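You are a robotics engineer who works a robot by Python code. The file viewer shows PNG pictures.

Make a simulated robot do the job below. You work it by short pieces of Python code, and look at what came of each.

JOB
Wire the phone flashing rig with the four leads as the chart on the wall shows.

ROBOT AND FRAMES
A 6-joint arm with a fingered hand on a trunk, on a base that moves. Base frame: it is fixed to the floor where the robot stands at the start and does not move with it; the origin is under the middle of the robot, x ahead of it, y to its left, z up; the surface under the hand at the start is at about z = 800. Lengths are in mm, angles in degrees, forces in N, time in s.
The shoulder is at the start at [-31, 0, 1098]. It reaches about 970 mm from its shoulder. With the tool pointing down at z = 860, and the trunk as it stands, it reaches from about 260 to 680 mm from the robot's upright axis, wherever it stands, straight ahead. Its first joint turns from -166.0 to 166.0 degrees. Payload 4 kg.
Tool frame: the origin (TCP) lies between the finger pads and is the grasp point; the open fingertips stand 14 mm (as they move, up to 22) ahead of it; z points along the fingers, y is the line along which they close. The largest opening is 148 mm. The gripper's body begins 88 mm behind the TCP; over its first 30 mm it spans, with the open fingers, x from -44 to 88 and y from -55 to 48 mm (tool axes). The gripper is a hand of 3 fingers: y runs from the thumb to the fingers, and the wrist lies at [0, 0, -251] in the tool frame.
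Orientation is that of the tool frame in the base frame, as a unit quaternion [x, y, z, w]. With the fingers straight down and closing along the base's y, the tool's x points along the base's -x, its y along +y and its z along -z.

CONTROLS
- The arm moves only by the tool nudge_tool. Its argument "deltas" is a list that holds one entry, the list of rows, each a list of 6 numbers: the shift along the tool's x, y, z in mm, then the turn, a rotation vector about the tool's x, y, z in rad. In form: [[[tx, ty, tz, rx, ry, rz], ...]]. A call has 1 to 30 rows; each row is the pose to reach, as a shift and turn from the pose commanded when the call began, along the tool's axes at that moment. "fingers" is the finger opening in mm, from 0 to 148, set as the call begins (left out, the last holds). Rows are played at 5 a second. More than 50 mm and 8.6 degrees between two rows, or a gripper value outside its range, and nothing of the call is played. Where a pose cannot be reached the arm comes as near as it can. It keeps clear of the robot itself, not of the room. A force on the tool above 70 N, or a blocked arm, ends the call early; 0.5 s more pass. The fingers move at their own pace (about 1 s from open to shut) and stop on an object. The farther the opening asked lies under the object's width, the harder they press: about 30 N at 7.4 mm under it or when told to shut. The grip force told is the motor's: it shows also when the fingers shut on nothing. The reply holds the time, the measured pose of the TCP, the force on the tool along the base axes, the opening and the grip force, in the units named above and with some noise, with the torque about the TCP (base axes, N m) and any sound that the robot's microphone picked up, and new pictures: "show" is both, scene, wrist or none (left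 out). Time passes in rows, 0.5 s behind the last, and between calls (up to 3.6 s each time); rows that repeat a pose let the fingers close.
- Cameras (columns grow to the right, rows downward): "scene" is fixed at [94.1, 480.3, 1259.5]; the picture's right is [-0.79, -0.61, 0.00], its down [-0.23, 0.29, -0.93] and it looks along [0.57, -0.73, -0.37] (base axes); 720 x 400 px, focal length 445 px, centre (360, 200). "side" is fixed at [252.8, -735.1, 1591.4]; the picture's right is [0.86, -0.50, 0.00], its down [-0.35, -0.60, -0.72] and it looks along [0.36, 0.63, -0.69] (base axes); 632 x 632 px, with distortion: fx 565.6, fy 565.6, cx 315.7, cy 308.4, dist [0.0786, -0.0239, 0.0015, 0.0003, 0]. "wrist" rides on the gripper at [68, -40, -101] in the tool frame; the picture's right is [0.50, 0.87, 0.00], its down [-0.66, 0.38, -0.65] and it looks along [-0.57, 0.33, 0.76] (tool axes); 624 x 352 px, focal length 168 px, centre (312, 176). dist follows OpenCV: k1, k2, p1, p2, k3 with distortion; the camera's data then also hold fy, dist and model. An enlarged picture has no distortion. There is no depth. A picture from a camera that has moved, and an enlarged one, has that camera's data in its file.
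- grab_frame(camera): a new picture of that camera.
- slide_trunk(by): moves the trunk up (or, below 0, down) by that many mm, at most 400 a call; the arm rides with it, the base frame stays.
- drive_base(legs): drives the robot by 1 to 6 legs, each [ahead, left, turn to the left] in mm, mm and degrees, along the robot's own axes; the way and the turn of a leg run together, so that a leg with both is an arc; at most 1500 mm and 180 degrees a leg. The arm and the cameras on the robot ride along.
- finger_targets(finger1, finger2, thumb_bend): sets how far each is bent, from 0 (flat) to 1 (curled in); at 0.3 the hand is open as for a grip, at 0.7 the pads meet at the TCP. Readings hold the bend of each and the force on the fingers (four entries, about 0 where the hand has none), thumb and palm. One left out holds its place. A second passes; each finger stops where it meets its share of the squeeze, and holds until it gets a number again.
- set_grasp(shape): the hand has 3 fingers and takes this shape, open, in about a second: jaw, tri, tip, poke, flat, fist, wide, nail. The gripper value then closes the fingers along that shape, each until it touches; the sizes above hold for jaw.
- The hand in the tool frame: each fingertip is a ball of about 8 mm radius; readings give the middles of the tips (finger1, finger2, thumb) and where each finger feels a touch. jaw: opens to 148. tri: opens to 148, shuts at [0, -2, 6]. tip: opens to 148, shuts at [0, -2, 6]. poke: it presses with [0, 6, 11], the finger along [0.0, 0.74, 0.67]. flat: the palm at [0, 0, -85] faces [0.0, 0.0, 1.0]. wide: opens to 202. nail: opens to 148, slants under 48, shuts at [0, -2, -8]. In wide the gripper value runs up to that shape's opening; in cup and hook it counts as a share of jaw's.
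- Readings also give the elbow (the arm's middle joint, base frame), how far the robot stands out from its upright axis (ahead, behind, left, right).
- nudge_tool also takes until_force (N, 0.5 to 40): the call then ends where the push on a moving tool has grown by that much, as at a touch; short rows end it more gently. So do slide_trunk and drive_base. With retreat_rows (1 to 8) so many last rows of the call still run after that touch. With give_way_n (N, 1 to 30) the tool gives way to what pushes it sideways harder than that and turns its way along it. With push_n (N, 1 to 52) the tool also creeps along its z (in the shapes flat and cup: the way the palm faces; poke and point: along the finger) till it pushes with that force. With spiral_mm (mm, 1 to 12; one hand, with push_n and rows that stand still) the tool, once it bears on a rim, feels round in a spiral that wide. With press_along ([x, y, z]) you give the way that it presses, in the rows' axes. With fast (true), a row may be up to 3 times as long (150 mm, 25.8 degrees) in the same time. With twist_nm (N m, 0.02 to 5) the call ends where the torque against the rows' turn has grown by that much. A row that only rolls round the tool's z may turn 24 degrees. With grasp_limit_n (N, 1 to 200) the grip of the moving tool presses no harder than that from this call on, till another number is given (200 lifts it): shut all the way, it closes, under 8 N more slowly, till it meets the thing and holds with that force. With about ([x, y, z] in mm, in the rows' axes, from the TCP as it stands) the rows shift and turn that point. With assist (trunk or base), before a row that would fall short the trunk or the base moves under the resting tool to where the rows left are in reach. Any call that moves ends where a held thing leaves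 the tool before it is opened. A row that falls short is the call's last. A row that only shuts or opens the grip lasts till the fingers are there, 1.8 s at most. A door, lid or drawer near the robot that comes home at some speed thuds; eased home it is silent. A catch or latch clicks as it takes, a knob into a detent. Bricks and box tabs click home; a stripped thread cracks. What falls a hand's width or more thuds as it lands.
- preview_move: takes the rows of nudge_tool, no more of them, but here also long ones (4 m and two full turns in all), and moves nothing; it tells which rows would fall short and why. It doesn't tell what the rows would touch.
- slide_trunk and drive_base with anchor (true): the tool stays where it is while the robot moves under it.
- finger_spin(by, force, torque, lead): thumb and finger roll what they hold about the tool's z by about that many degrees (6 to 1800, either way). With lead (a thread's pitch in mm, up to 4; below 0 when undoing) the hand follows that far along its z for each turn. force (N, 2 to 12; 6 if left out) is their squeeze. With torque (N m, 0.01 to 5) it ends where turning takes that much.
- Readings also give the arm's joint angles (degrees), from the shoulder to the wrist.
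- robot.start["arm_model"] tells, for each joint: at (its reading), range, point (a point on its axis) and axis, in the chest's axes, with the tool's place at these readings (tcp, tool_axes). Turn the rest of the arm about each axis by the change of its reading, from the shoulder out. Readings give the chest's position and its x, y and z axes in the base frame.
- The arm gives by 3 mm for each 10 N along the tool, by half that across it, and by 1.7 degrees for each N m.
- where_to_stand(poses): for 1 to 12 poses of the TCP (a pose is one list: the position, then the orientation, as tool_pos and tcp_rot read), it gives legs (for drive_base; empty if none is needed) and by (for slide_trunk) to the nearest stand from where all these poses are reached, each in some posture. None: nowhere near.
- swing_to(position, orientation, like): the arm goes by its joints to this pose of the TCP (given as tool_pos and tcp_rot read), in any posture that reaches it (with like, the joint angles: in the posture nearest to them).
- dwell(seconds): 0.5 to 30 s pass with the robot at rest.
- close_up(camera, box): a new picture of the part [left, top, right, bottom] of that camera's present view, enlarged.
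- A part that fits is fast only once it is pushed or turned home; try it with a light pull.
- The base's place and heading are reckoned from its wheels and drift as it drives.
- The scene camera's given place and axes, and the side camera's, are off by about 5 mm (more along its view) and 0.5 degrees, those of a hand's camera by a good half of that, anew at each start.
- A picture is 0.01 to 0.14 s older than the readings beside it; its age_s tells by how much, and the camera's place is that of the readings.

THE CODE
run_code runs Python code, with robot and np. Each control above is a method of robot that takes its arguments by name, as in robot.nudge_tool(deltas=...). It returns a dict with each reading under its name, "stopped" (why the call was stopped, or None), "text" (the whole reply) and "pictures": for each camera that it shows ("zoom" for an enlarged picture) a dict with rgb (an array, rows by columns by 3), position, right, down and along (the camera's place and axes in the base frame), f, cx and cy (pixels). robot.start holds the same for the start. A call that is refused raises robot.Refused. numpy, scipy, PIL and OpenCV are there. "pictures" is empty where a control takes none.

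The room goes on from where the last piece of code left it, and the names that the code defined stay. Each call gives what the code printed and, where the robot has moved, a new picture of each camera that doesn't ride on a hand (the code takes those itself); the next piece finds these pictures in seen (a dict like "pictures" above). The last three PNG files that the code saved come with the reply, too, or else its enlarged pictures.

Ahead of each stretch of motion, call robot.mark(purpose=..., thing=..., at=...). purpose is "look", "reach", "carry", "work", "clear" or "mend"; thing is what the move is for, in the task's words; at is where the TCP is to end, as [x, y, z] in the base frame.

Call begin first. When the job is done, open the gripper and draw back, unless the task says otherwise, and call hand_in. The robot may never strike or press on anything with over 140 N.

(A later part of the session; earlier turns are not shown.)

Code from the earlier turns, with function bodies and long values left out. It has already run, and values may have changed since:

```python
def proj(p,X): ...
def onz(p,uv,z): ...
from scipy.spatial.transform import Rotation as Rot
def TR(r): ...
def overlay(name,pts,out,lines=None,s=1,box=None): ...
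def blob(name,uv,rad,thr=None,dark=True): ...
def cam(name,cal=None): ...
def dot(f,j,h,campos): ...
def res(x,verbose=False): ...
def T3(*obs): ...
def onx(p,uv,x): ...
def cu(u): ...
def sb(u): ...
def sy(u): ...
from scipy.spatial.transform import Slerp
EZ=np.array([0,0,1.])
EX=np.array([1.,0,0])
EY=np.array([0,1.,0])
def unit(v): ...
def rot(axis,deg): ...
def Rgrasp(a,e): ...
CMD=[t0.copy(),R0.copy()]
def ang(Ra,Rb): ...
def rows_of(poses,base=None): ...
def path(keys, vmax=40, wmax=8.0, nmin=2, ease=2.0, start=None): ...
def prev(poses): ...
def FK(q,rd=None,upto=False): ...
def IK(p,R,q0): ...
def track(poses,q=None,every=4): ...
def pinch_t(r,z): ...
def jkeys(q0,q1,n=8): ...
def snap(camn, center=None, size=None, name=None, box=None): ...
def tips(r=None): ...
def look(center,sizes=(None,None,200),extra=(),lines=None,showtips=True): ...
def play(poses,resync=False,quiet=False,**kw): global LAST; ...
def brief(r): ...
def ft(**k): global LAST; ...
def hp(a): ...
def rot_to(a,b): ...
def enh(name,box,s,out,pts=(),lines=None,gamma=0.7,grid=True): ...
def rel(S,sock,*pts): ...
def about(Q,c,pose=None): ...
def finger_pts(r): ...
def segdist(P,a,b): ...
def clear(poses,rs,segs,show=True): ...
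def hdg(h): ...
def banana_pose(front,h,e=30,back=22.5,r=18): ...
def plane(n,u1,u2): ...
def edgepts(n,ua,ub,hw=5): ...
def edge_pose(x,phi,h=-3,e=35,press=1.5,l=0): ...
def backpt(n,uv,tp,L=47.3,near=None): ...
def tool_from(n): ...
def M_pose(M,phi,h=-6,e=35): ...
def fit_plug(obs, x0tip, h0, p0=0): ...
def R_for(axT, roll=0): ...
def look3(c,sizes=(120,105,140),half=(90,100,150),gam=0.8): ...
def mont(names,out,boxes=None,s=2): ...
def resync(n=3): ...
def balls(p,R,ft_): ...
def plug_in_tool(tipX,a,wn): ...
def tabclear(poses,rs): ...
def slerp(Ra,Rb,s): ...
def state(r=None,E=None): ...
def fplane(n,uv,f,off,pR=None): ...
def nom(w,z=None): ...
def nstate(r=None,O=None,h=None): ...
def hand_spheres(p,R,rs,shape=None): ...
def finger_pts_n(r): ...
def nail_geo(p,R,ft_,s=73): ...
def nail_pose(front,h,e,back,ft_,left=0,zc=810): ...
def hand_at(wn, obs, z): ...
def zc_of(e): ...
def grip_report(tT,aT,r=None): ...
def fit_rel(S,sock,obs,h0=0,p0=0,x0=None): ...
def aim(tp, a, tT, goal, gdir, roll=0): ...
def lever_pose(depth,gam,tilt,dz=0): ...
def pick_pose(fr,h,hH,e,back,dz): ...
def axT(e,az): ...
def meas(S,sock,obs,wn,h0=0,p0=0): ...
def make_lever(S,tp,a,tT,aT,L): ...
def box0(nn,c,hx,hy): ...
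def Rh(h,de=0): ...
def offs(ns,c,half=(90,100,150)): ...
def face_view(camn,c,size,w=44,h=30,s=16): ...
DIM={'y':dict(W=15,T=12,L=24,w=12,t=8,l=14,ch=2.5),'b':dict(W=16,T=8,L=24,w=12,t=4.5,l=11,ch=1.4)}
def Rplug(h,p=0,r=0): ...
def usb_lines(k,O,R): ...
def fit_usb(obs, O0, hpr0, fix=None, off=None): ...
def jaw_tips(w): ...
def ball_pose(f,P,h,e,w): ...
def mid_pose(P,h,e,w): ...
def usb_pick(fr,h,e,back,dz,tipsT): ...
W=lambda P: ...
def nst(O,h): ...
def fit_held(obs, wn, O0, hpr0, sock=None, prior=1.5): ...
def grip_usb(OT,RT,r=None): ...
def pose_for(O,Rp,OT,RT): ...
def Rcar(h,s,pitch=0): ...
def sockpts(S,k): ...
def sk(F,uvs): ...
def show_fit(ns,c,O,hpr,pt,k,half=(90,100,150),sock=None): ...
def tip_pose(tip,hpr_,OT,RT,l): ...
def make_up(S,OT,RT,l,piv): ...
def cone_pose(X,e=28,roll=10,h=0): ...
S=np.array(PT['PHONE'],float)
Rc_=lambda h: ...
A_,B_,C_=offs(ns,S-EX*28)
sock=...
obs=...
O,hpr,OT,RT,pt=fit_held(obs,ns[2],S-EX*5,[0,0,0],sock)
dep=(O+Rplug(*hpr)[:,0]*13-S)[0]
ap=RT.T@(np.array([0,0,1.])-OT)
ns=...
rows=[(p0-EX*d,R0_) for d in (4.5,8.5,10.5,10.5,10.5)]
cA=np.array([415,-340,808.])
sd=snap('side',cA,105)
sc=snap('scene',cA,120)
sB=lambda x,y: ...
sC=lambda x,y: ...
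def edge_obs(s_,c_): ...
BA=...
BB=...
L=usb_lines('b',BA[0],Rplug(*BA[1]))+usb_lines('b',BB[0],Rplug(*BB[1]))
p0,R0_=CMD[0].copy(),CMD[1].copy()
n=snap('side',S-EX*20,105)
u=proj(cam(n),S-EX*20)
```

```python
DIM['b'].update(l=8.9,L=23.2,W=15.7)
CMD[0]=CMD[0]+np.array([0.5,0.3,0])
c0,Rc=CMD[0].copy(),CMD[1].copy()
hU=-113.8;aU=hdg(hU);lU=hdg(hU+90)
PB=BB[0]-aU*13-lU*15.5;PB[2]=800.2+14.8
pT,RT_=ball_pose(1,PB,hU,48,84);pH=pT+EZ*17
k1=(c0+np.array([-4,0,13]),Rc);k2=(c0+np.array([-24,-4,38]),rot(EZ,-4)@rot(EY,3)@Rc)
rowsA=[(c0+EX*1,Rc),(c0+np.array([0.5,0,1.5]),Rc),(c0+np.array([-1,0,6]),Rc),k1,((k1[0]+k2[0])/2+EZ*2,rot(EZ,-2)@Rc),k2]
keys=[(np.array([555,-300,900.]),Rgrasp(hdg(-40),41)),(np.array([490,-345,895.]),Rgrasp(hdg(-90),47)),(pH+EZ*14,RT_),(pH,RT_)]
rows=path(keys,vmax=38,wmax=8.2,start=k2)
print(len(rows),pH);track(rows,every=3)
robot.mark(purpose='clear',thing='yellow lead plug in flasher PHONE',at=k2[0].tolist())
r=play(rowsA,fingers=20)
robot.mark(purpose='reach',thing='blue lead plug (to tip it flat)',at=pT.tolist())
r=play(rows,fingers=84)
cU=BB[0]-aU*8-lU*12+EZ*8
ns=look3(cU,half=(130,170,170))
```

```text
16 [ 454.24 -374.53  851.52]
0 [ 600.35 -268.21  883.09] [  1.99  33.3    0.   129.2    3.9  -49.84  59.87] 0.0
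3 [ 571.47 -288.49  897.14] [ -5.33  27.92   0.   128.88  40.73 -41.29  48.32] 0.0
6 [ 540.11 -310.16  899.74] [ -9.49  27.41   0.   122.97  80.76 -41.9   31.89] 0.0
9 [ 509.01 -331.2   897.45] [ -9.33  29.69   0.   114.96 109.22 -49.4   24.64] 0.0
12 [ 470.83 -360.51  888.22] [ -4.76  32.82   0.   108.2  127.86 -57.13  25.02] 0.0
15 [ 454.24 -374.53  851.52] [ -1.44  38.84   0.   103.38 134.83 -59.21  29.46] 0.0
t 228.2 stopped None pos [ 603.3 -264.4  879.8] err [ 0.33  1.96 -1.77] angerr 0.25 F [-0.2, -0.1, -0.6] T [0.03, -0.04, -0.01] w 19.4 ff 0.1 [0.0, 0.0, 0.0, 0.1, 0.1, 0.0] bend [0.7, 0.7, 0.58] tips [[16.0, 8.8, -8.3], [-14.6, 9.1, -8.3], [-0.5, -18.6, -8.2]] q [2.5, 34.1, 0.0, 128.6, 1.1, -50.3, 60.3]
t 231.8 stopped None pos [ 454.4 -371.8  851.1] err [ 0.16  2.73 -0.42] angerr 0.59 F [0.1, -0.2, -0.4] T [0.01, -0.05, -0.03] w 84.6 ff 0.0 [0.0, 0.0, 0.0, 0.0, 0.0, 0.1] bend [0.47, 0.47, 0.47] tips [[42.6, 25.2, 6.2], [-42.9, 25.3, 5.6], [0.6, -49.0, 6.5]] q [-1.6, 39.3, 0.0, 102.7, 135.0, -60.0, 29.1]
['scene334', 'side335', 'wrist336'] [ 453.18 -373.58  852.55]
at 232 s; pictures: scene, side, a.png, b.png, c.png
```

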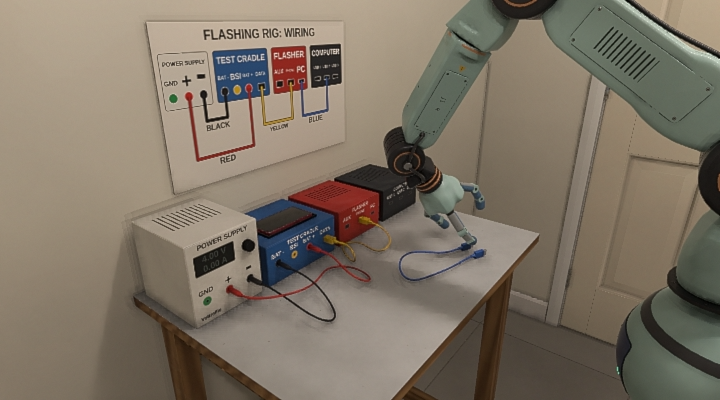

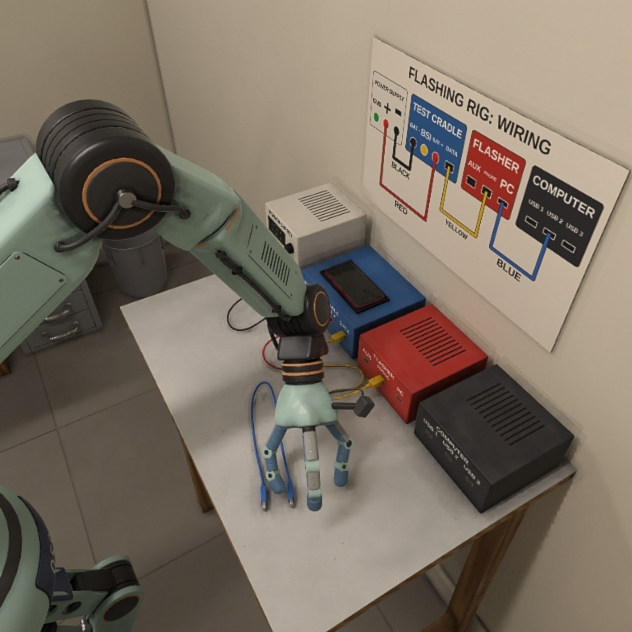

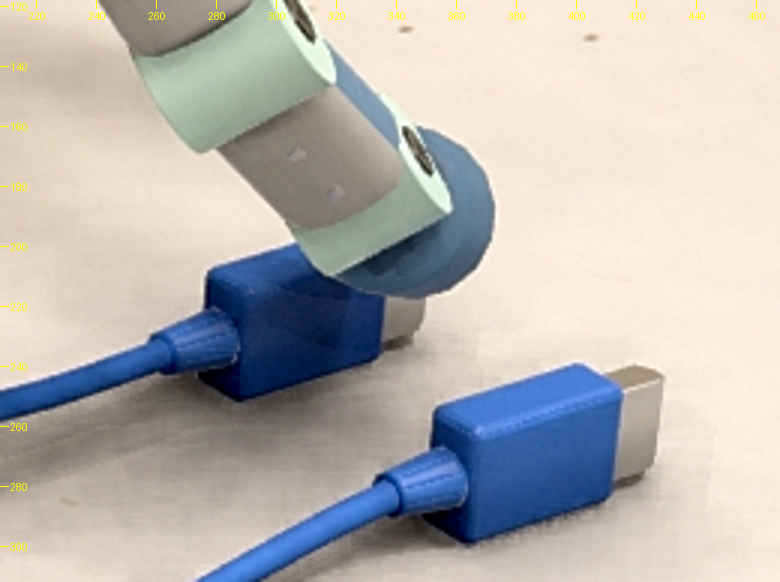

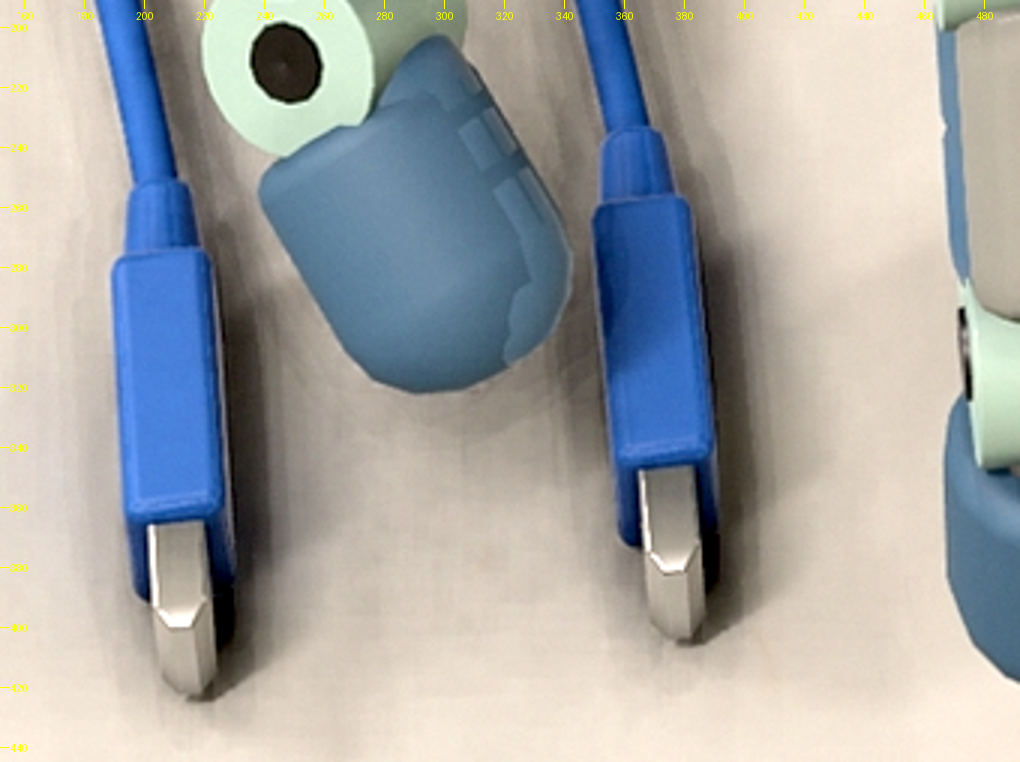

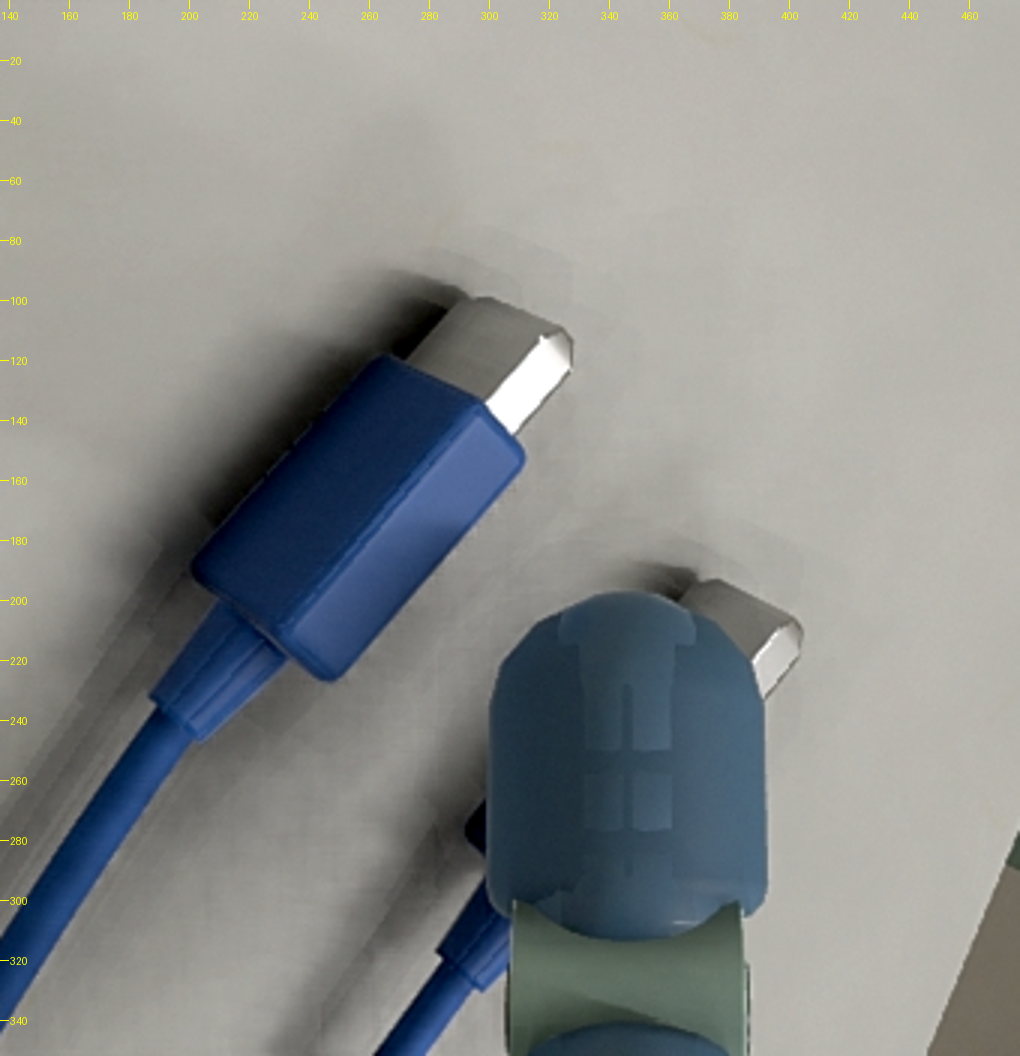

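```python
Rc=CMD[1].copy();b=CMD[0]-EZ*17+lU*15.5-EZ*14.8     # pose with the ball at lateral 0, height 0
seq=[(-16.5,25),(-16.5,18.5),(-16,15.3),(-13,15.8),(-9.5,17.5),(-6,19),(-4,18.5),(-3,16),(0,15),(6,15),(12,15),(17,15),(19,15),(17,19),(14,30)]
rows=[(b+lU*l+EZ*z,Rc) for l,z in seq]
robot.mark(purpose='work',thing='tip the blue plug onto its flat side',at=rows[-3][0].tolist())
r=play(rows,until_force=6)
cU=BB[0]-aU*8+lU*2
sd=snap('side',cU,125);sc=snap('scene',cU,130);w=snap('wrist',cU+lU*25,160)
enh(sd,(120,130,520,500),3,'b.png',gamma=0.8);enh(sc,(100,60,540,330),3,'a.png',gamma=0.8);enh(w,(100,0,520,352),3,'c.png',gamma=0.8)
```

```text
t 235.6 stopped None pos [ 482.  -385.4  849.6] err [ 0.77  1.03 -0.12] angerr 0.63 F [-0.1, -0.7, 0.1] T [0.02, 0.03, -0.01] w 84.2 ff 0.0 [0.0, 0.0, 0.0, 0.0, 0.0, 0.1] bend [0.47, 0.47, 0.47] tips [[42.6, 25.2, 6.2], [-42.9, 25.3, 5.6], [0.6, -49.0, 6.5]] q [-0.4, 42.0, 0.0, 96.5, 135.7, -61.8, 25.5]
at 236 s; pictures: scene, side, b.png, a.png, c.png
```

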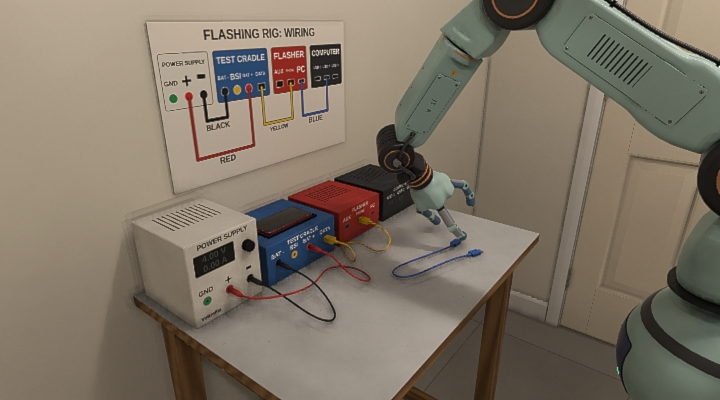

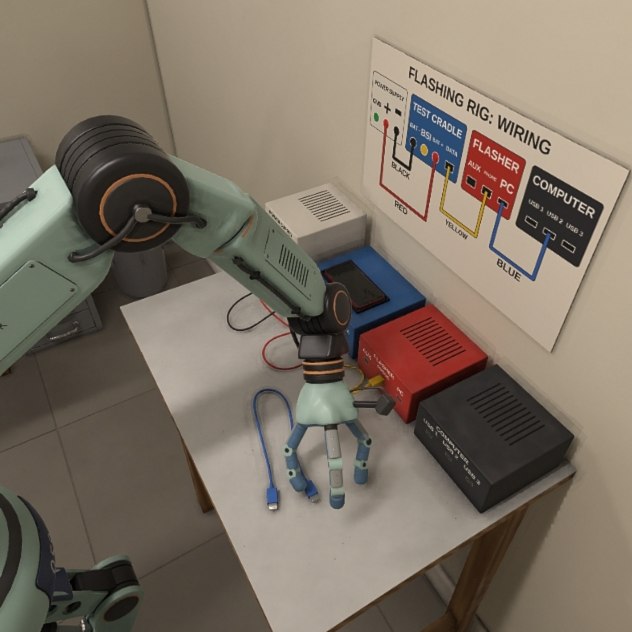

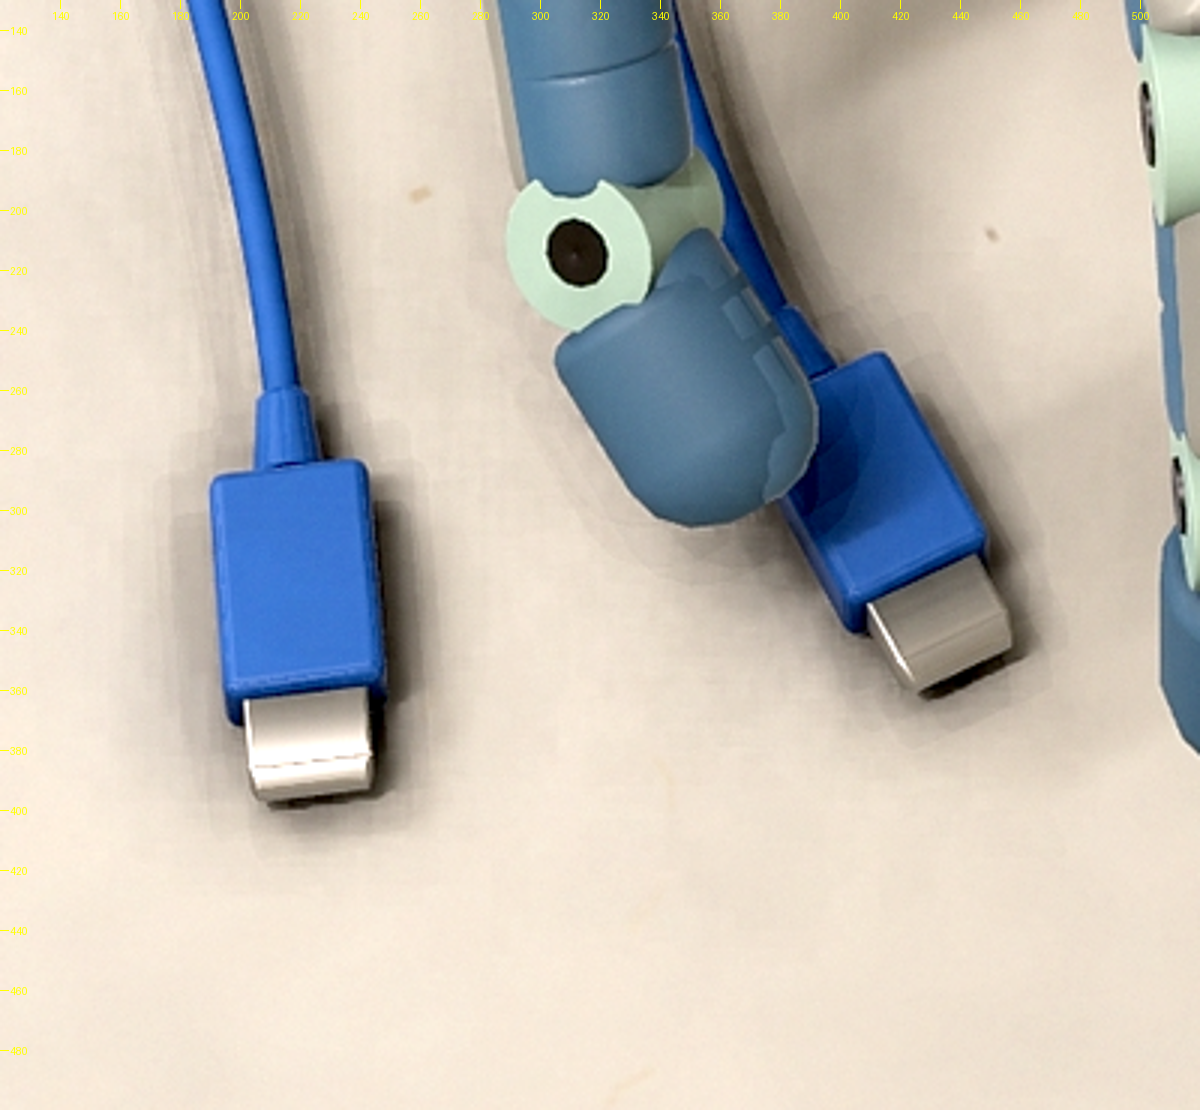

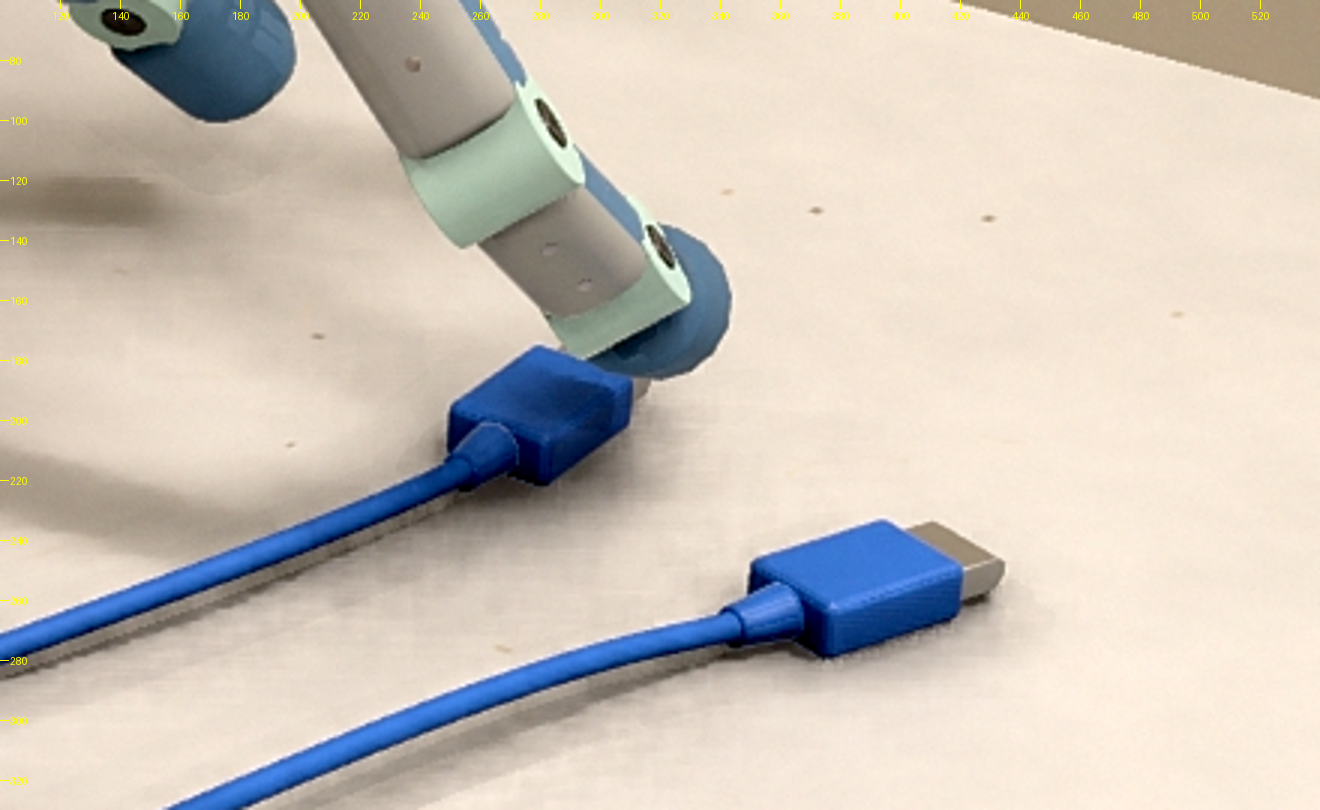

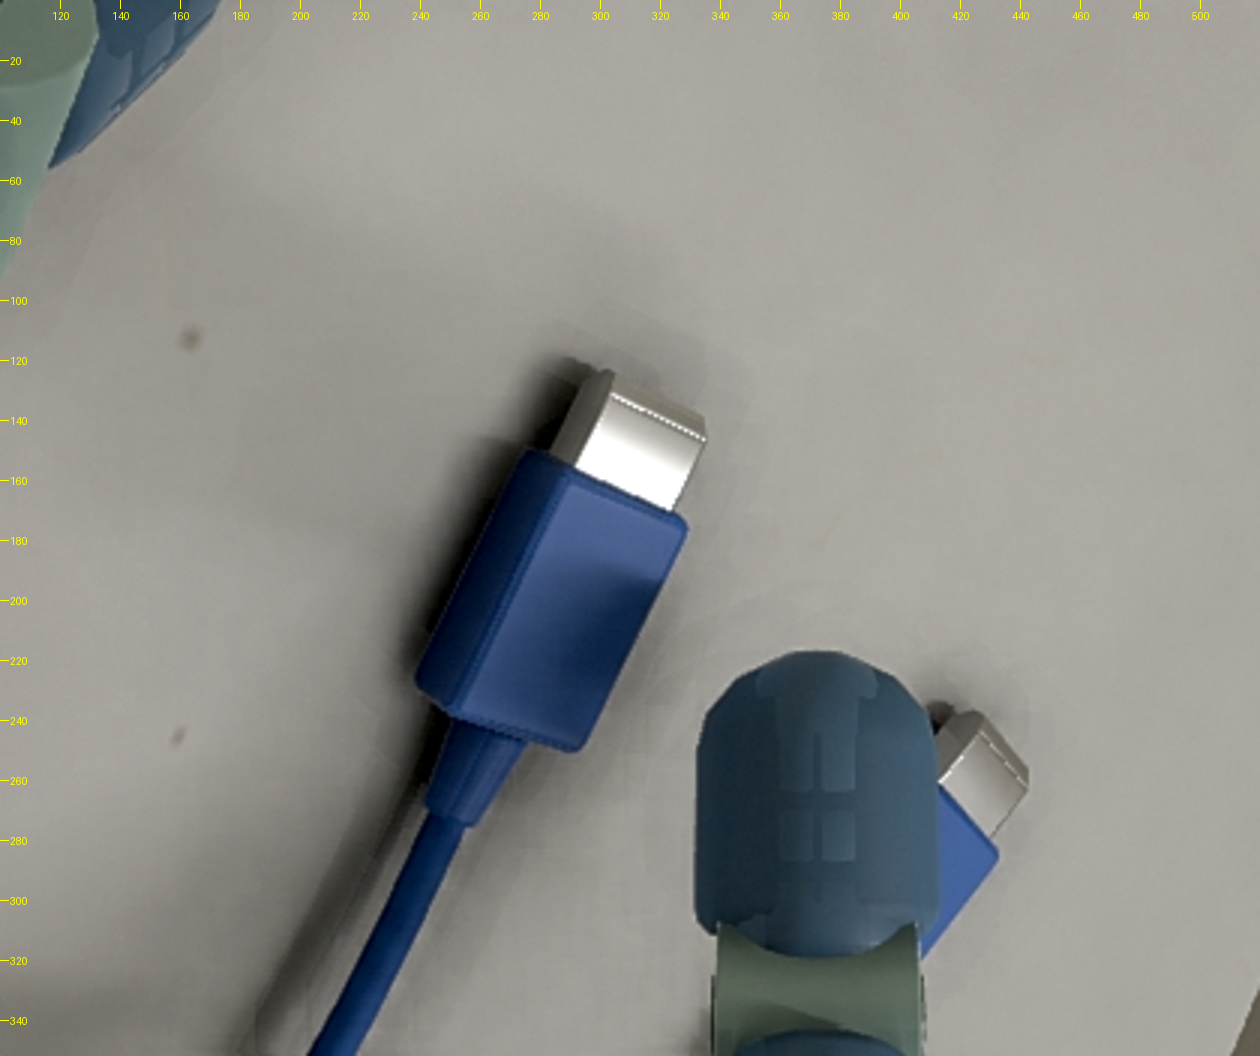

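```python
sB=lambda x,y:(sd,np.array([120,130])+np.array([x,y])/3)
sC=lambda x,y:(sc,np.array([100,60])+np.array([x,y])/3)
sW=lambda x,y:(w,np.array([100,0])+np.array([x,y])/3)
BA=fit_usb([sB(210,478)+((-23,-7.7,3.7),),sB(366,459)+((-23,7.7,3.7),),sB(225,697)+((0,-7.7,3.7),),sB(387,680)+((0,7.7,3.7),),sB(248,767)+((7.6,-6,2.25),),sB(373,755)+((7.6,6,2.25),),
            sC(750,560)+((-23,7.7,3.7),),sC(832,606)+((-23,-7.7,3.7),),sC(886,517)+((0,7.7,3.7),),sC(964,568)+((0,-7.7,3.7),)],[404,-349,804.2],[-114,0,0],{4:0,5:0})
obsB=[sB(885,349)+((-23,7.7,3.7),),sB(989,535)+((0,7.7,3.7),),sB(848,606)+((0,-7.7,3.7),),sB(869,604)+((0,-6,2.25),),sB(976,553)+((0,6,2.25),),sB(902,666)+((7.6,-6,2.25),),sB(1010,612)+((7.6,6,2.25),),
            sC(449,405)+((-23,7.7,3.7),),sC(545,435)+((-23,-7.7,3.7),),sC(540,343)+((0,7.7,3.7),),sC(543,489)+((-23,-7.7,-3.7),),
            sW(612,392)+((7.6,6,2.25),),sW(708,439)+((7.6,-6,2.25),),sW(570,466)+((0,7.7,3.7),),sW(692,520)+((0,-7.7,3.7),),sW(580,756)+((-23,-7.7,3.7),),sW(448,708)+((-23,7.7,3.7),),sW(413,684)+((-23,7.7,-3.7),),sW(527,447)+((0,7.7,-3.7),)]
O,hpr,OT,RT,pt=fit_held(obsB,w,[461,-368,804.2],[-92,0,0])
frB=np.r_[O[:2],804.2];hB=hpr[0]
NB=nom(17,-8.4)
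def boxdist(P,Ob,Rb,k):
    d=DIM[k];q=(P-Ob)@Rb;lo=np.array([-d['L'],-d['W']/2,-d['T']/2]);hi=-lo*[0,1,1]+[d['l'],0,0]
    return np.linalg.norm(q-np.clip(q,lo,hi),axis=1)
cordA=[onz(cam(sd),sB(x,y)[1],z) for x,y,z in ((283,395,804),(262,270,803),(235,140,802.5),(205,0,802))]
for dh in (0,-6,-12,-18):
    p,R=usb_pick(frB,hB,49,24,-0.4,NB);C=frB-hdg(hB)*19.5;Q=rot(EZ,dh);p=C+Q@(p-C);R=Q@R
    H=hand_spheres(p,R,[21,21,21])
    print(dh,'body %.1f'%(boxdist(H[:,:3],BA[0],Rplug(*BA[1]),'b')-H[:,3]).min(),'cone %.1f'%(segdist(H[:,:3],BA[0]-hdg(BA[1][0])*23,cordA[0])-H[:,3]-2.8).min(),'cord %.1f'%min((segdist(H[:,:3],a,b)-H[:,3]-1.8).min() for a,b in zip(cordA,cordA[1:])))
```

```text
O [ 404.55 -348.67  804.67] h,p,r [-113.45    0.      0.  ] res [ 0.8 -0.4  0.5  0.3  0.5 -1.5 -0.8 -1.8  0.5  1.3  0.1  0.6  0.3 -0.3  0.6  1.3 -0.1  0.4  1.8 -0.1]
O [ 462.29 -368.68  804.91] h,p,r [-93.93   0.12   1.65] hand [ 482.78 -386.44  850.03] vs CMD [ 1.55 -0.01  0.31] 
res [ 1.  -0.7  0.6  0.4  0.8 -1.  -0.9 -0.4 -0.1 -0.7 -0.5  0.5  0.1  1.   0.2 -1.   1.8  1.7 -0.9  0.2  0.6  0.   0.  -0.3  0.1 -0.1 -0.5  0.3  0.5  1.1  0.7 -0.2  0.2  0.6 -0.7 -0.9 -0.5 -0.5  0.7
 -0.   0.1]
in tool O [-44.24   4.38  28.19] axis [0.78 0.06 0.63] off z 51.1
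0 body -2.2 cone -1.1 cord -0.1
-6 body 0.7 cone 0.9 cord 1.2
-12 body 4.4 cone 3.3 cord 3.0
-18 body 8.4 cone 6.4 cord 5.2
at 236 s; pictures: none, as the robot has not moved
```

```python
CMD[0]=pt.copy()
def blue_pick(fr,h,dh,e=50,back=24.0,dz=-0.5):
    p,R=usb_pick(fr,h,e,back,dz,NB);C=fr-hdg(h)*19.5;Q=rot(EZ,dh);return C+Q@(p-C),Q@R
pP,RP=blue_pick(frB,hB,-8);pH=pP+EZ*12
rows=path([((CMD[0]+pH)/2+EZ*7,Slerp([0,1],Rot.from_matrix([CMD[1],RP]))(0.6).as_matrix()),(pH+EZ*5,RP),(pH,RP)],vmax=11,wmax=5,ease=1.5)
for p,R in rows: print(p)
robot.mark(purpose='reach',thing='blue lead plug',at=pP.tolist())
r=play(rows,fingers=26)
ns=look3(frB-hdg(hB)*10+EZ*4,half=(120,130,170))
```

```text
[ 480.71 -383.61  849.08]
[ 475.2  -376.09  845.45]
[ 469.55 -368.37  840.22]
[ 464.26 -361.15  834.02]
[ 461.82 -357.81  825.34]
[ 461.82 -357.81  821.71]
t 237.2 stopped None pos [ 460.  -356.4  820.7] err [-1.82  1.41 -1.01] angerr 0.65 F [0.4, 0.3, -0.7] T [-0.01, -0.05, 0.0] w 26.2 ff 0.1 [0.0, 0.1, 0.0, 0.0, 0.0, 0.0] bend [0.7, 0.7, 0.56] tips [[16.3, 8.8, -8.6], [-16.0, 10.3, -9.2], [0.5, -21.1, -8.6]] q [-4.0, 40.3, 0.0, 107.6, 126.8, -51.4, 30.2]
['scene340', 'side341', 'wrist342'] [ 459.5  -358.05  819.28]
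at 237 s; pictures: scene, side, a.png, b.png, c.png
```

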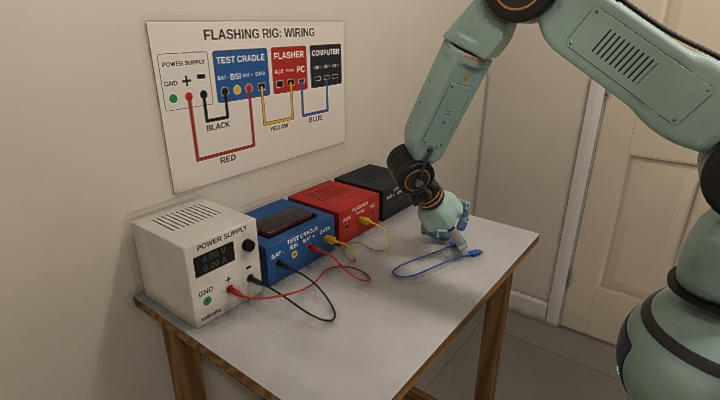

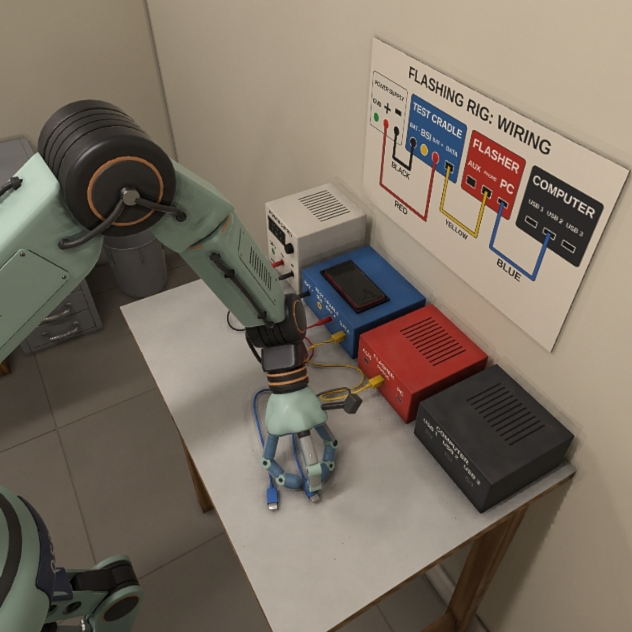

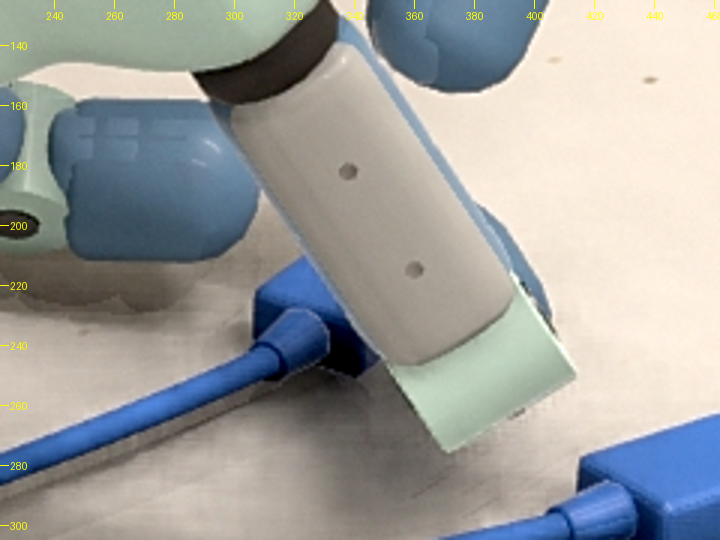

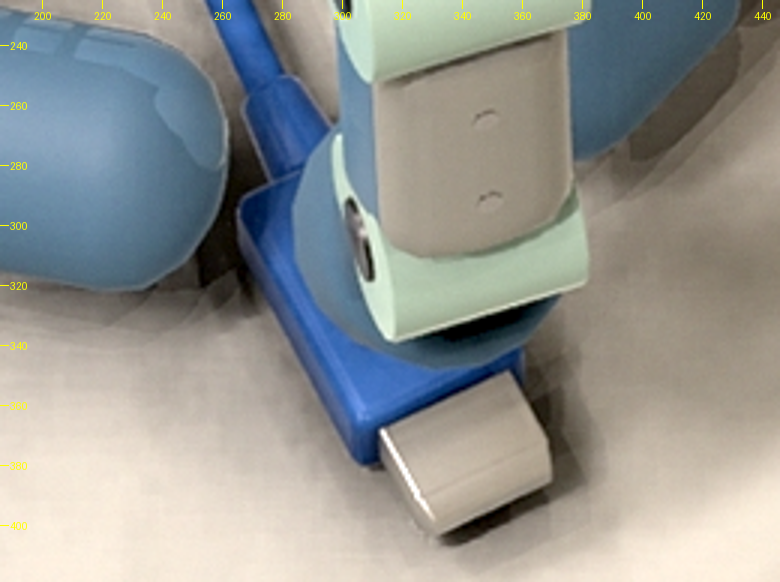

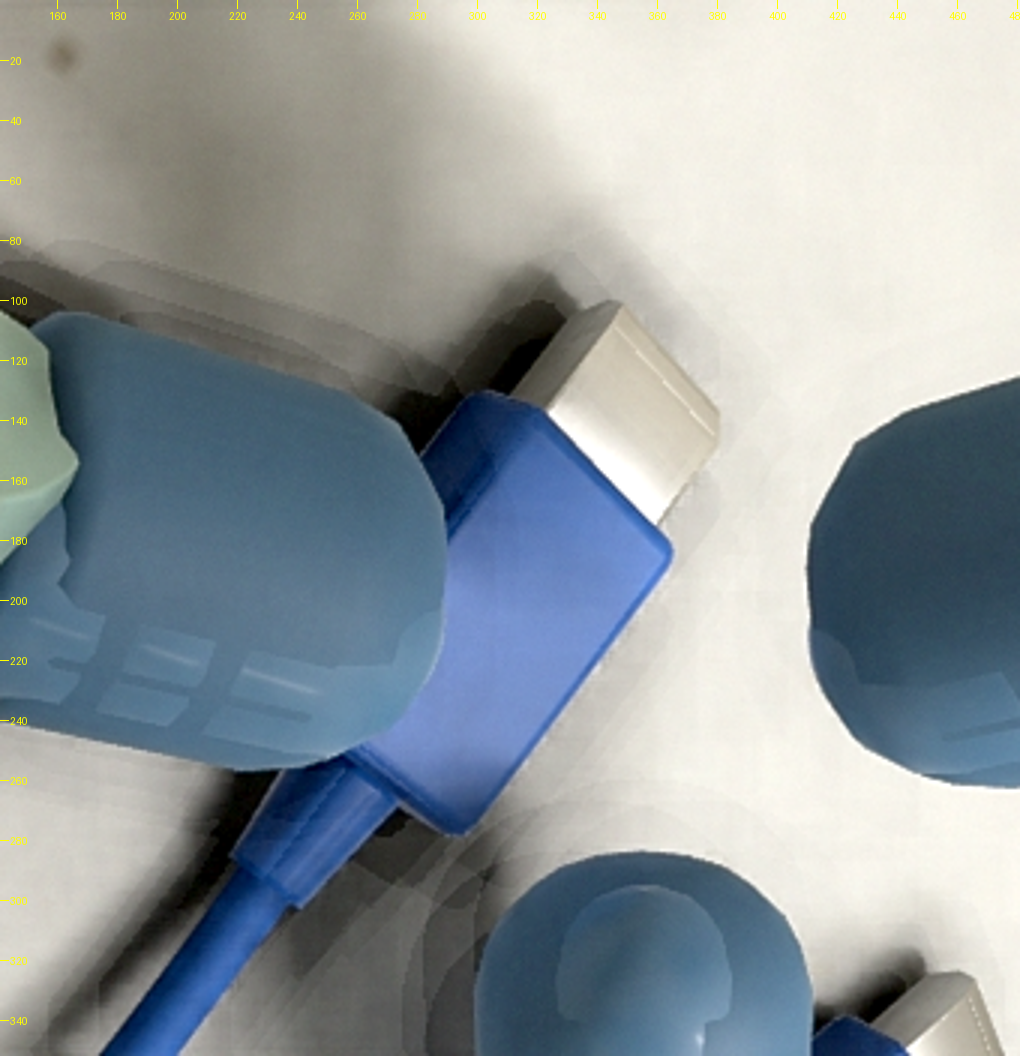

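```python
A_,B_,C_=offs(ns,frB-hdg(hB)*10+EZ*4,half=(120,130,170))
obs=[C_(615,327)+((7.6,6,2.25),),C_(716,443)+((7.6,-6,2.25),),C_(548,411)+((0,6,2.25),),C_(658,526)+((0,-6,2.25),),C_(536,406)+((0,7.7,3.7),),C_(677,548)+((0,-7.7,3.7),),C_(460,840)+((-23,-7.7,3.7),),C_(480,389)+((0,7.7,-3.7),),C_(265,884)+((-32.3,0,0),),
     B_(380,430)+((0,-6,2.25),),B_(512,371)+((0,6,2.25),),B_(422,503)+((7.6,-6,2.25),),B_(549,442)+((7.6,6,2.25),),B_(237,200)+((-23,-7.7,3.7),),B_(360,468)+((0,-7.7,-3.7),),A_(254,290)+((-23,7.7,3.7),),A_(358,380)+((-23,-7.7,-3.7),),A_(268,360)+((-32.3,0,0),)]
O,hpr,OT,RT,pt=fit_held(obs,ns[2],frB,[hB,0,0])
M3=np.array([hdg(hB),hdg(hB+90),EZ]).T;print((pt-CMD[0])@M3,(O-frB)@M3)
CMD[0]=pt.copy();frB=np.r_[O[:2],804.2];hB=hpr[0]
pP,RP=blue_pick(frB,hB,-8,dz=-0.2)
c0=CMD[0].copy();d=pP-c0;print(d)
rows=[(c0+np.r_[d[:2]*min(1,s*2),d[2]*s],RP) for s in (0.3,0.6,0.82,0.94,1)]
r=play(rows,until_force=11)
nst(frB,hB)
ns=look3(frB-hdg(hB)*10+EZ*2,half=(120,130,170))
```

```text
O [ 462.32 -368.64  804.89] h,p,r [-93.85   0.42   0.77] hand [ 461.81 -358.46  821.69] vs CMD [-0.   -0.65 -0.02] 
res [-0.1 -1.3  1.2 -0.1 -1.5  1.3 -1.2  1.8  0.3 -0.7  0.8  1.4  1.5  0.1 -1.4 -1.1  0.6 -1.2 -0.4 -0.7 -1.  -1.4 -0.8  0.5  0.4  0.3  0.9  0.2  0.7  1.4  0.  -0.6 -0.   0.1 -0.3  0.3 -0.  -0.3 -0. ]
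in tool O [-1.51 -3.87 19.21] axis [0.73 0.26 0.63] off z 50.9
[ 0.65  0.04 -0.02] [-0.04  0.02  0.69]
[  0.01   0.69 -11.68]
t 238.7 stopped None pos [ 462.5 -355.8  810.2] err [0.68 1.97 0.19] angerr 0.52 F [1.0, -1.3, 6.1] T [0.06, -0.24, -0.08] w 25.8 ff 0.1 [0.0, 0.0, 0.1, 0.0, 5.6, 0.0] bend [0.68, 0.68, 0.57] tips [[18.1, 9.7, -7.8], [-17.8, 10.7, -7.9], [0.4, -20.8, -8.3]] q [-4.1, 41.4, 0.0, 107.4, 126.0, -50.6, 31.8]
  extra {'touch': [None, None, [-4.7, -43.8, -8.6]]}
0 ball [1.4, -2.3, 31.3] corner [0.7, 2.9, 19.1] touch None touch-ball None
1 ball [-27.9, -19.5, 9.2] corner [-21.0, -10.2, 2.7] touch None touch-ball None
2 ball [-22.4, 21.1, 9.5] corner [-18.3, 10.3, 3.1] touch [-31.0, 37.6, -0.3] touch-ball [-8.6 16.5 -9.8]
['scene343', 'side344', 'wrist345'] [ 459.91 -357.5   810.81]
at 239 s; pictures: scene, side, a.png, b.png, c.png
```

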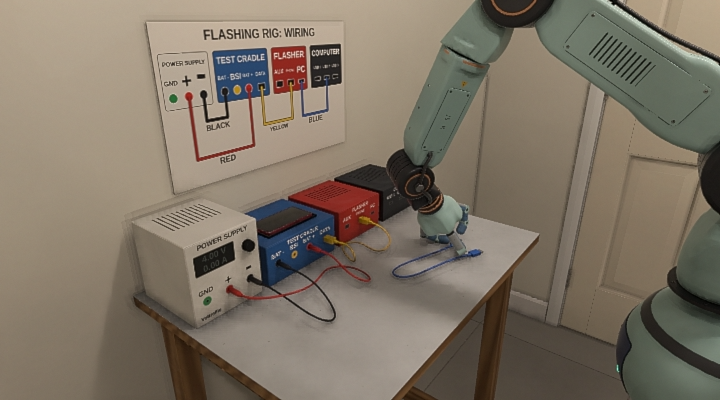

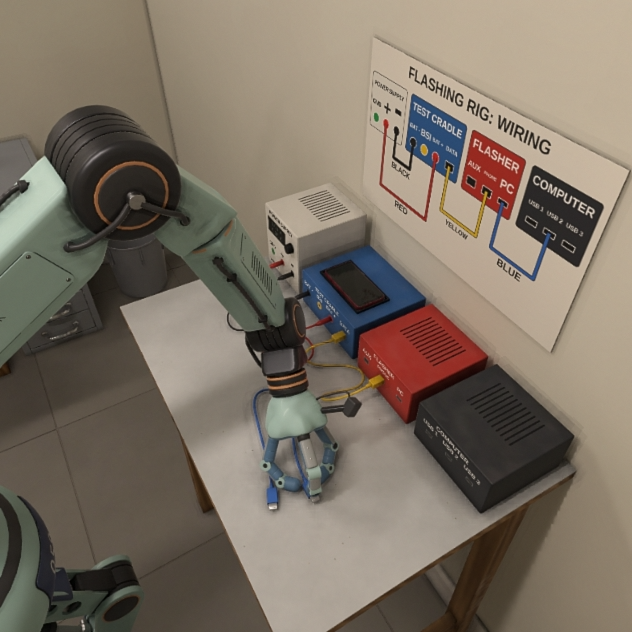

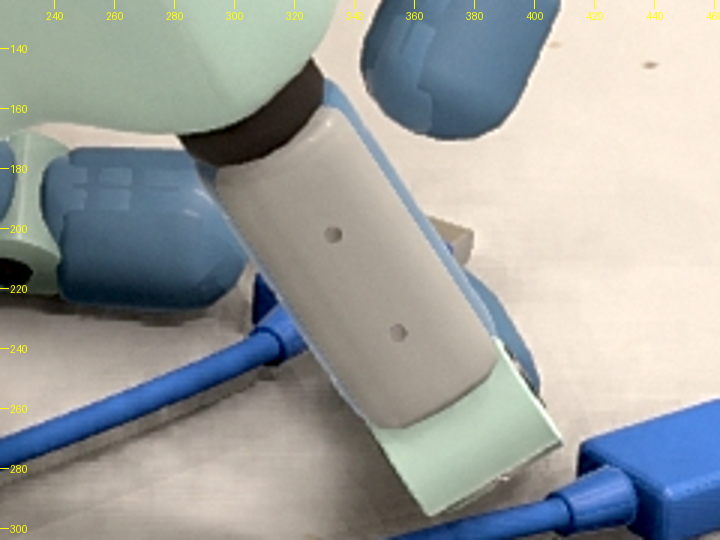

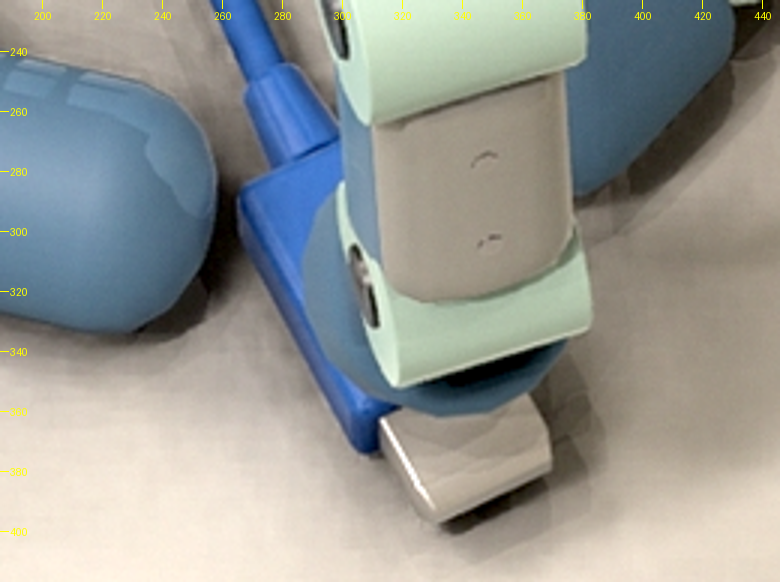

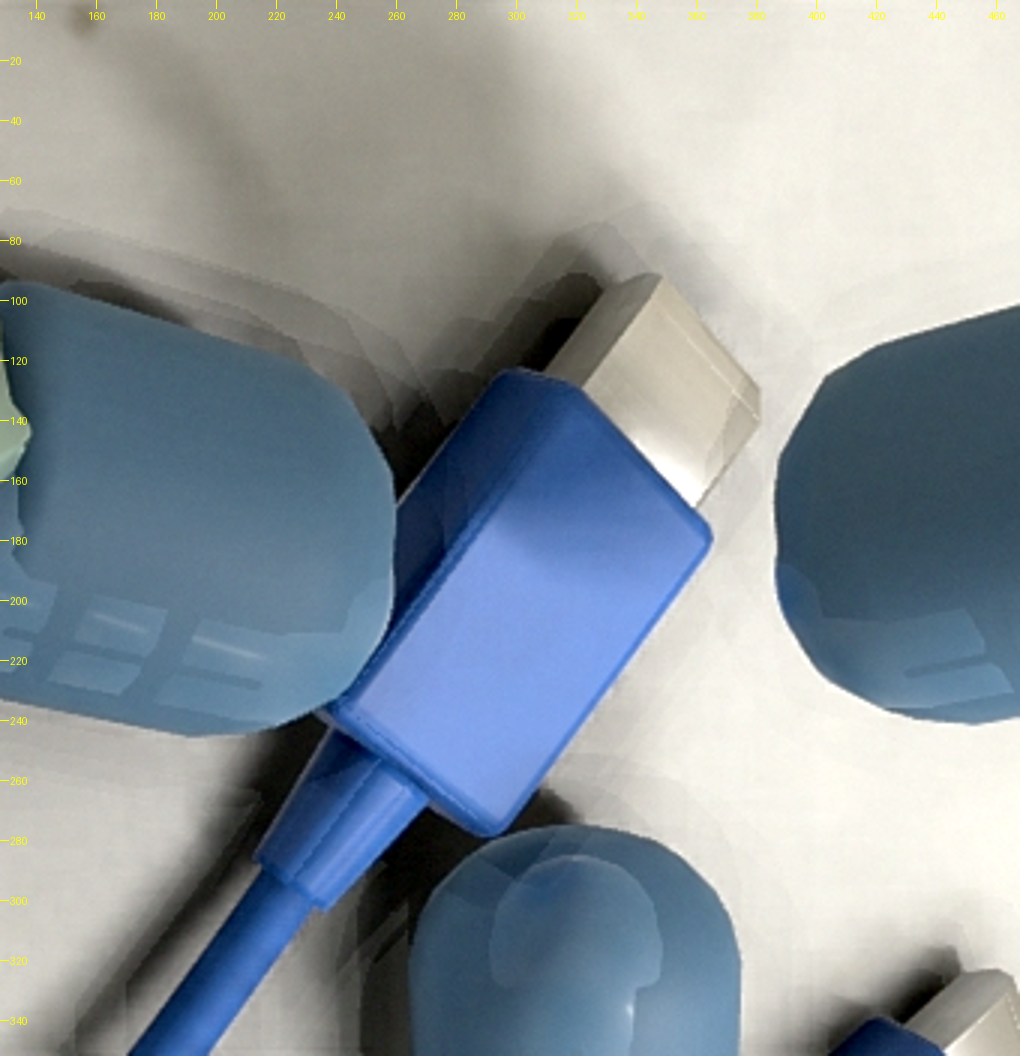

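```python
r=play([(pP+hdg(hB)*0.3,RP)]*4,fingers=10,grasp_limit_n=7)
nst(frB,hB)
ns=look3(frB-hdg(hB)*10+EZ*2,half=(120,130,170))
```

```text
t 240.0 stopped None pos [ 462.8 -355.1  809.7] err [ 1.    2.97 -0.31] angerr 0.30 F [0.2, 0.3, 2.6] T [0.04, -0.1, -0.06] w 14.9 ff 6.5 [0.0, 6.9, 0.0, 0.0, 9.1, 0.0] bend [0.75, 0.71, 0.59] tips [[8.5, 4.7, -11.7], [-13.3, 10.3, -8.6], [0.8, -16.0, -7.6]] q [-4.1, 41.6, 0.0, 107.3, 126.0, -50.6, 31.6]
  extra {'mean force': [0.87, -0.11, 3.04], 'touch': [None, [-10.0, 4.3, -2.3], [-4.8, -10.8, -0.7]]}
0 ball [-9.1, -1.2, 27.4] corner [-9.7, 3.9, 15.1] touch None touch-ball None
1 ball [-24.8, -17.3, 12.1] corner [-17.9, -7.9, 5.7] touch [-18.1, -9.0, 7.4] touch-ball [ 6.7  8.3 -4.7]
2 ball [-20.1, 16.9, 10.7] corner [-16.1, 6.0, 4.3] touch [-17.2, 6.7, 4.2] touch-ball [  2.9 -10.2  -6.5]
['scene346', 'side347', 'wrist348'] [ 460.32 -356.88  810.79]
at 240 s; pictures: scene, side, a.png, b.png, c.png
```

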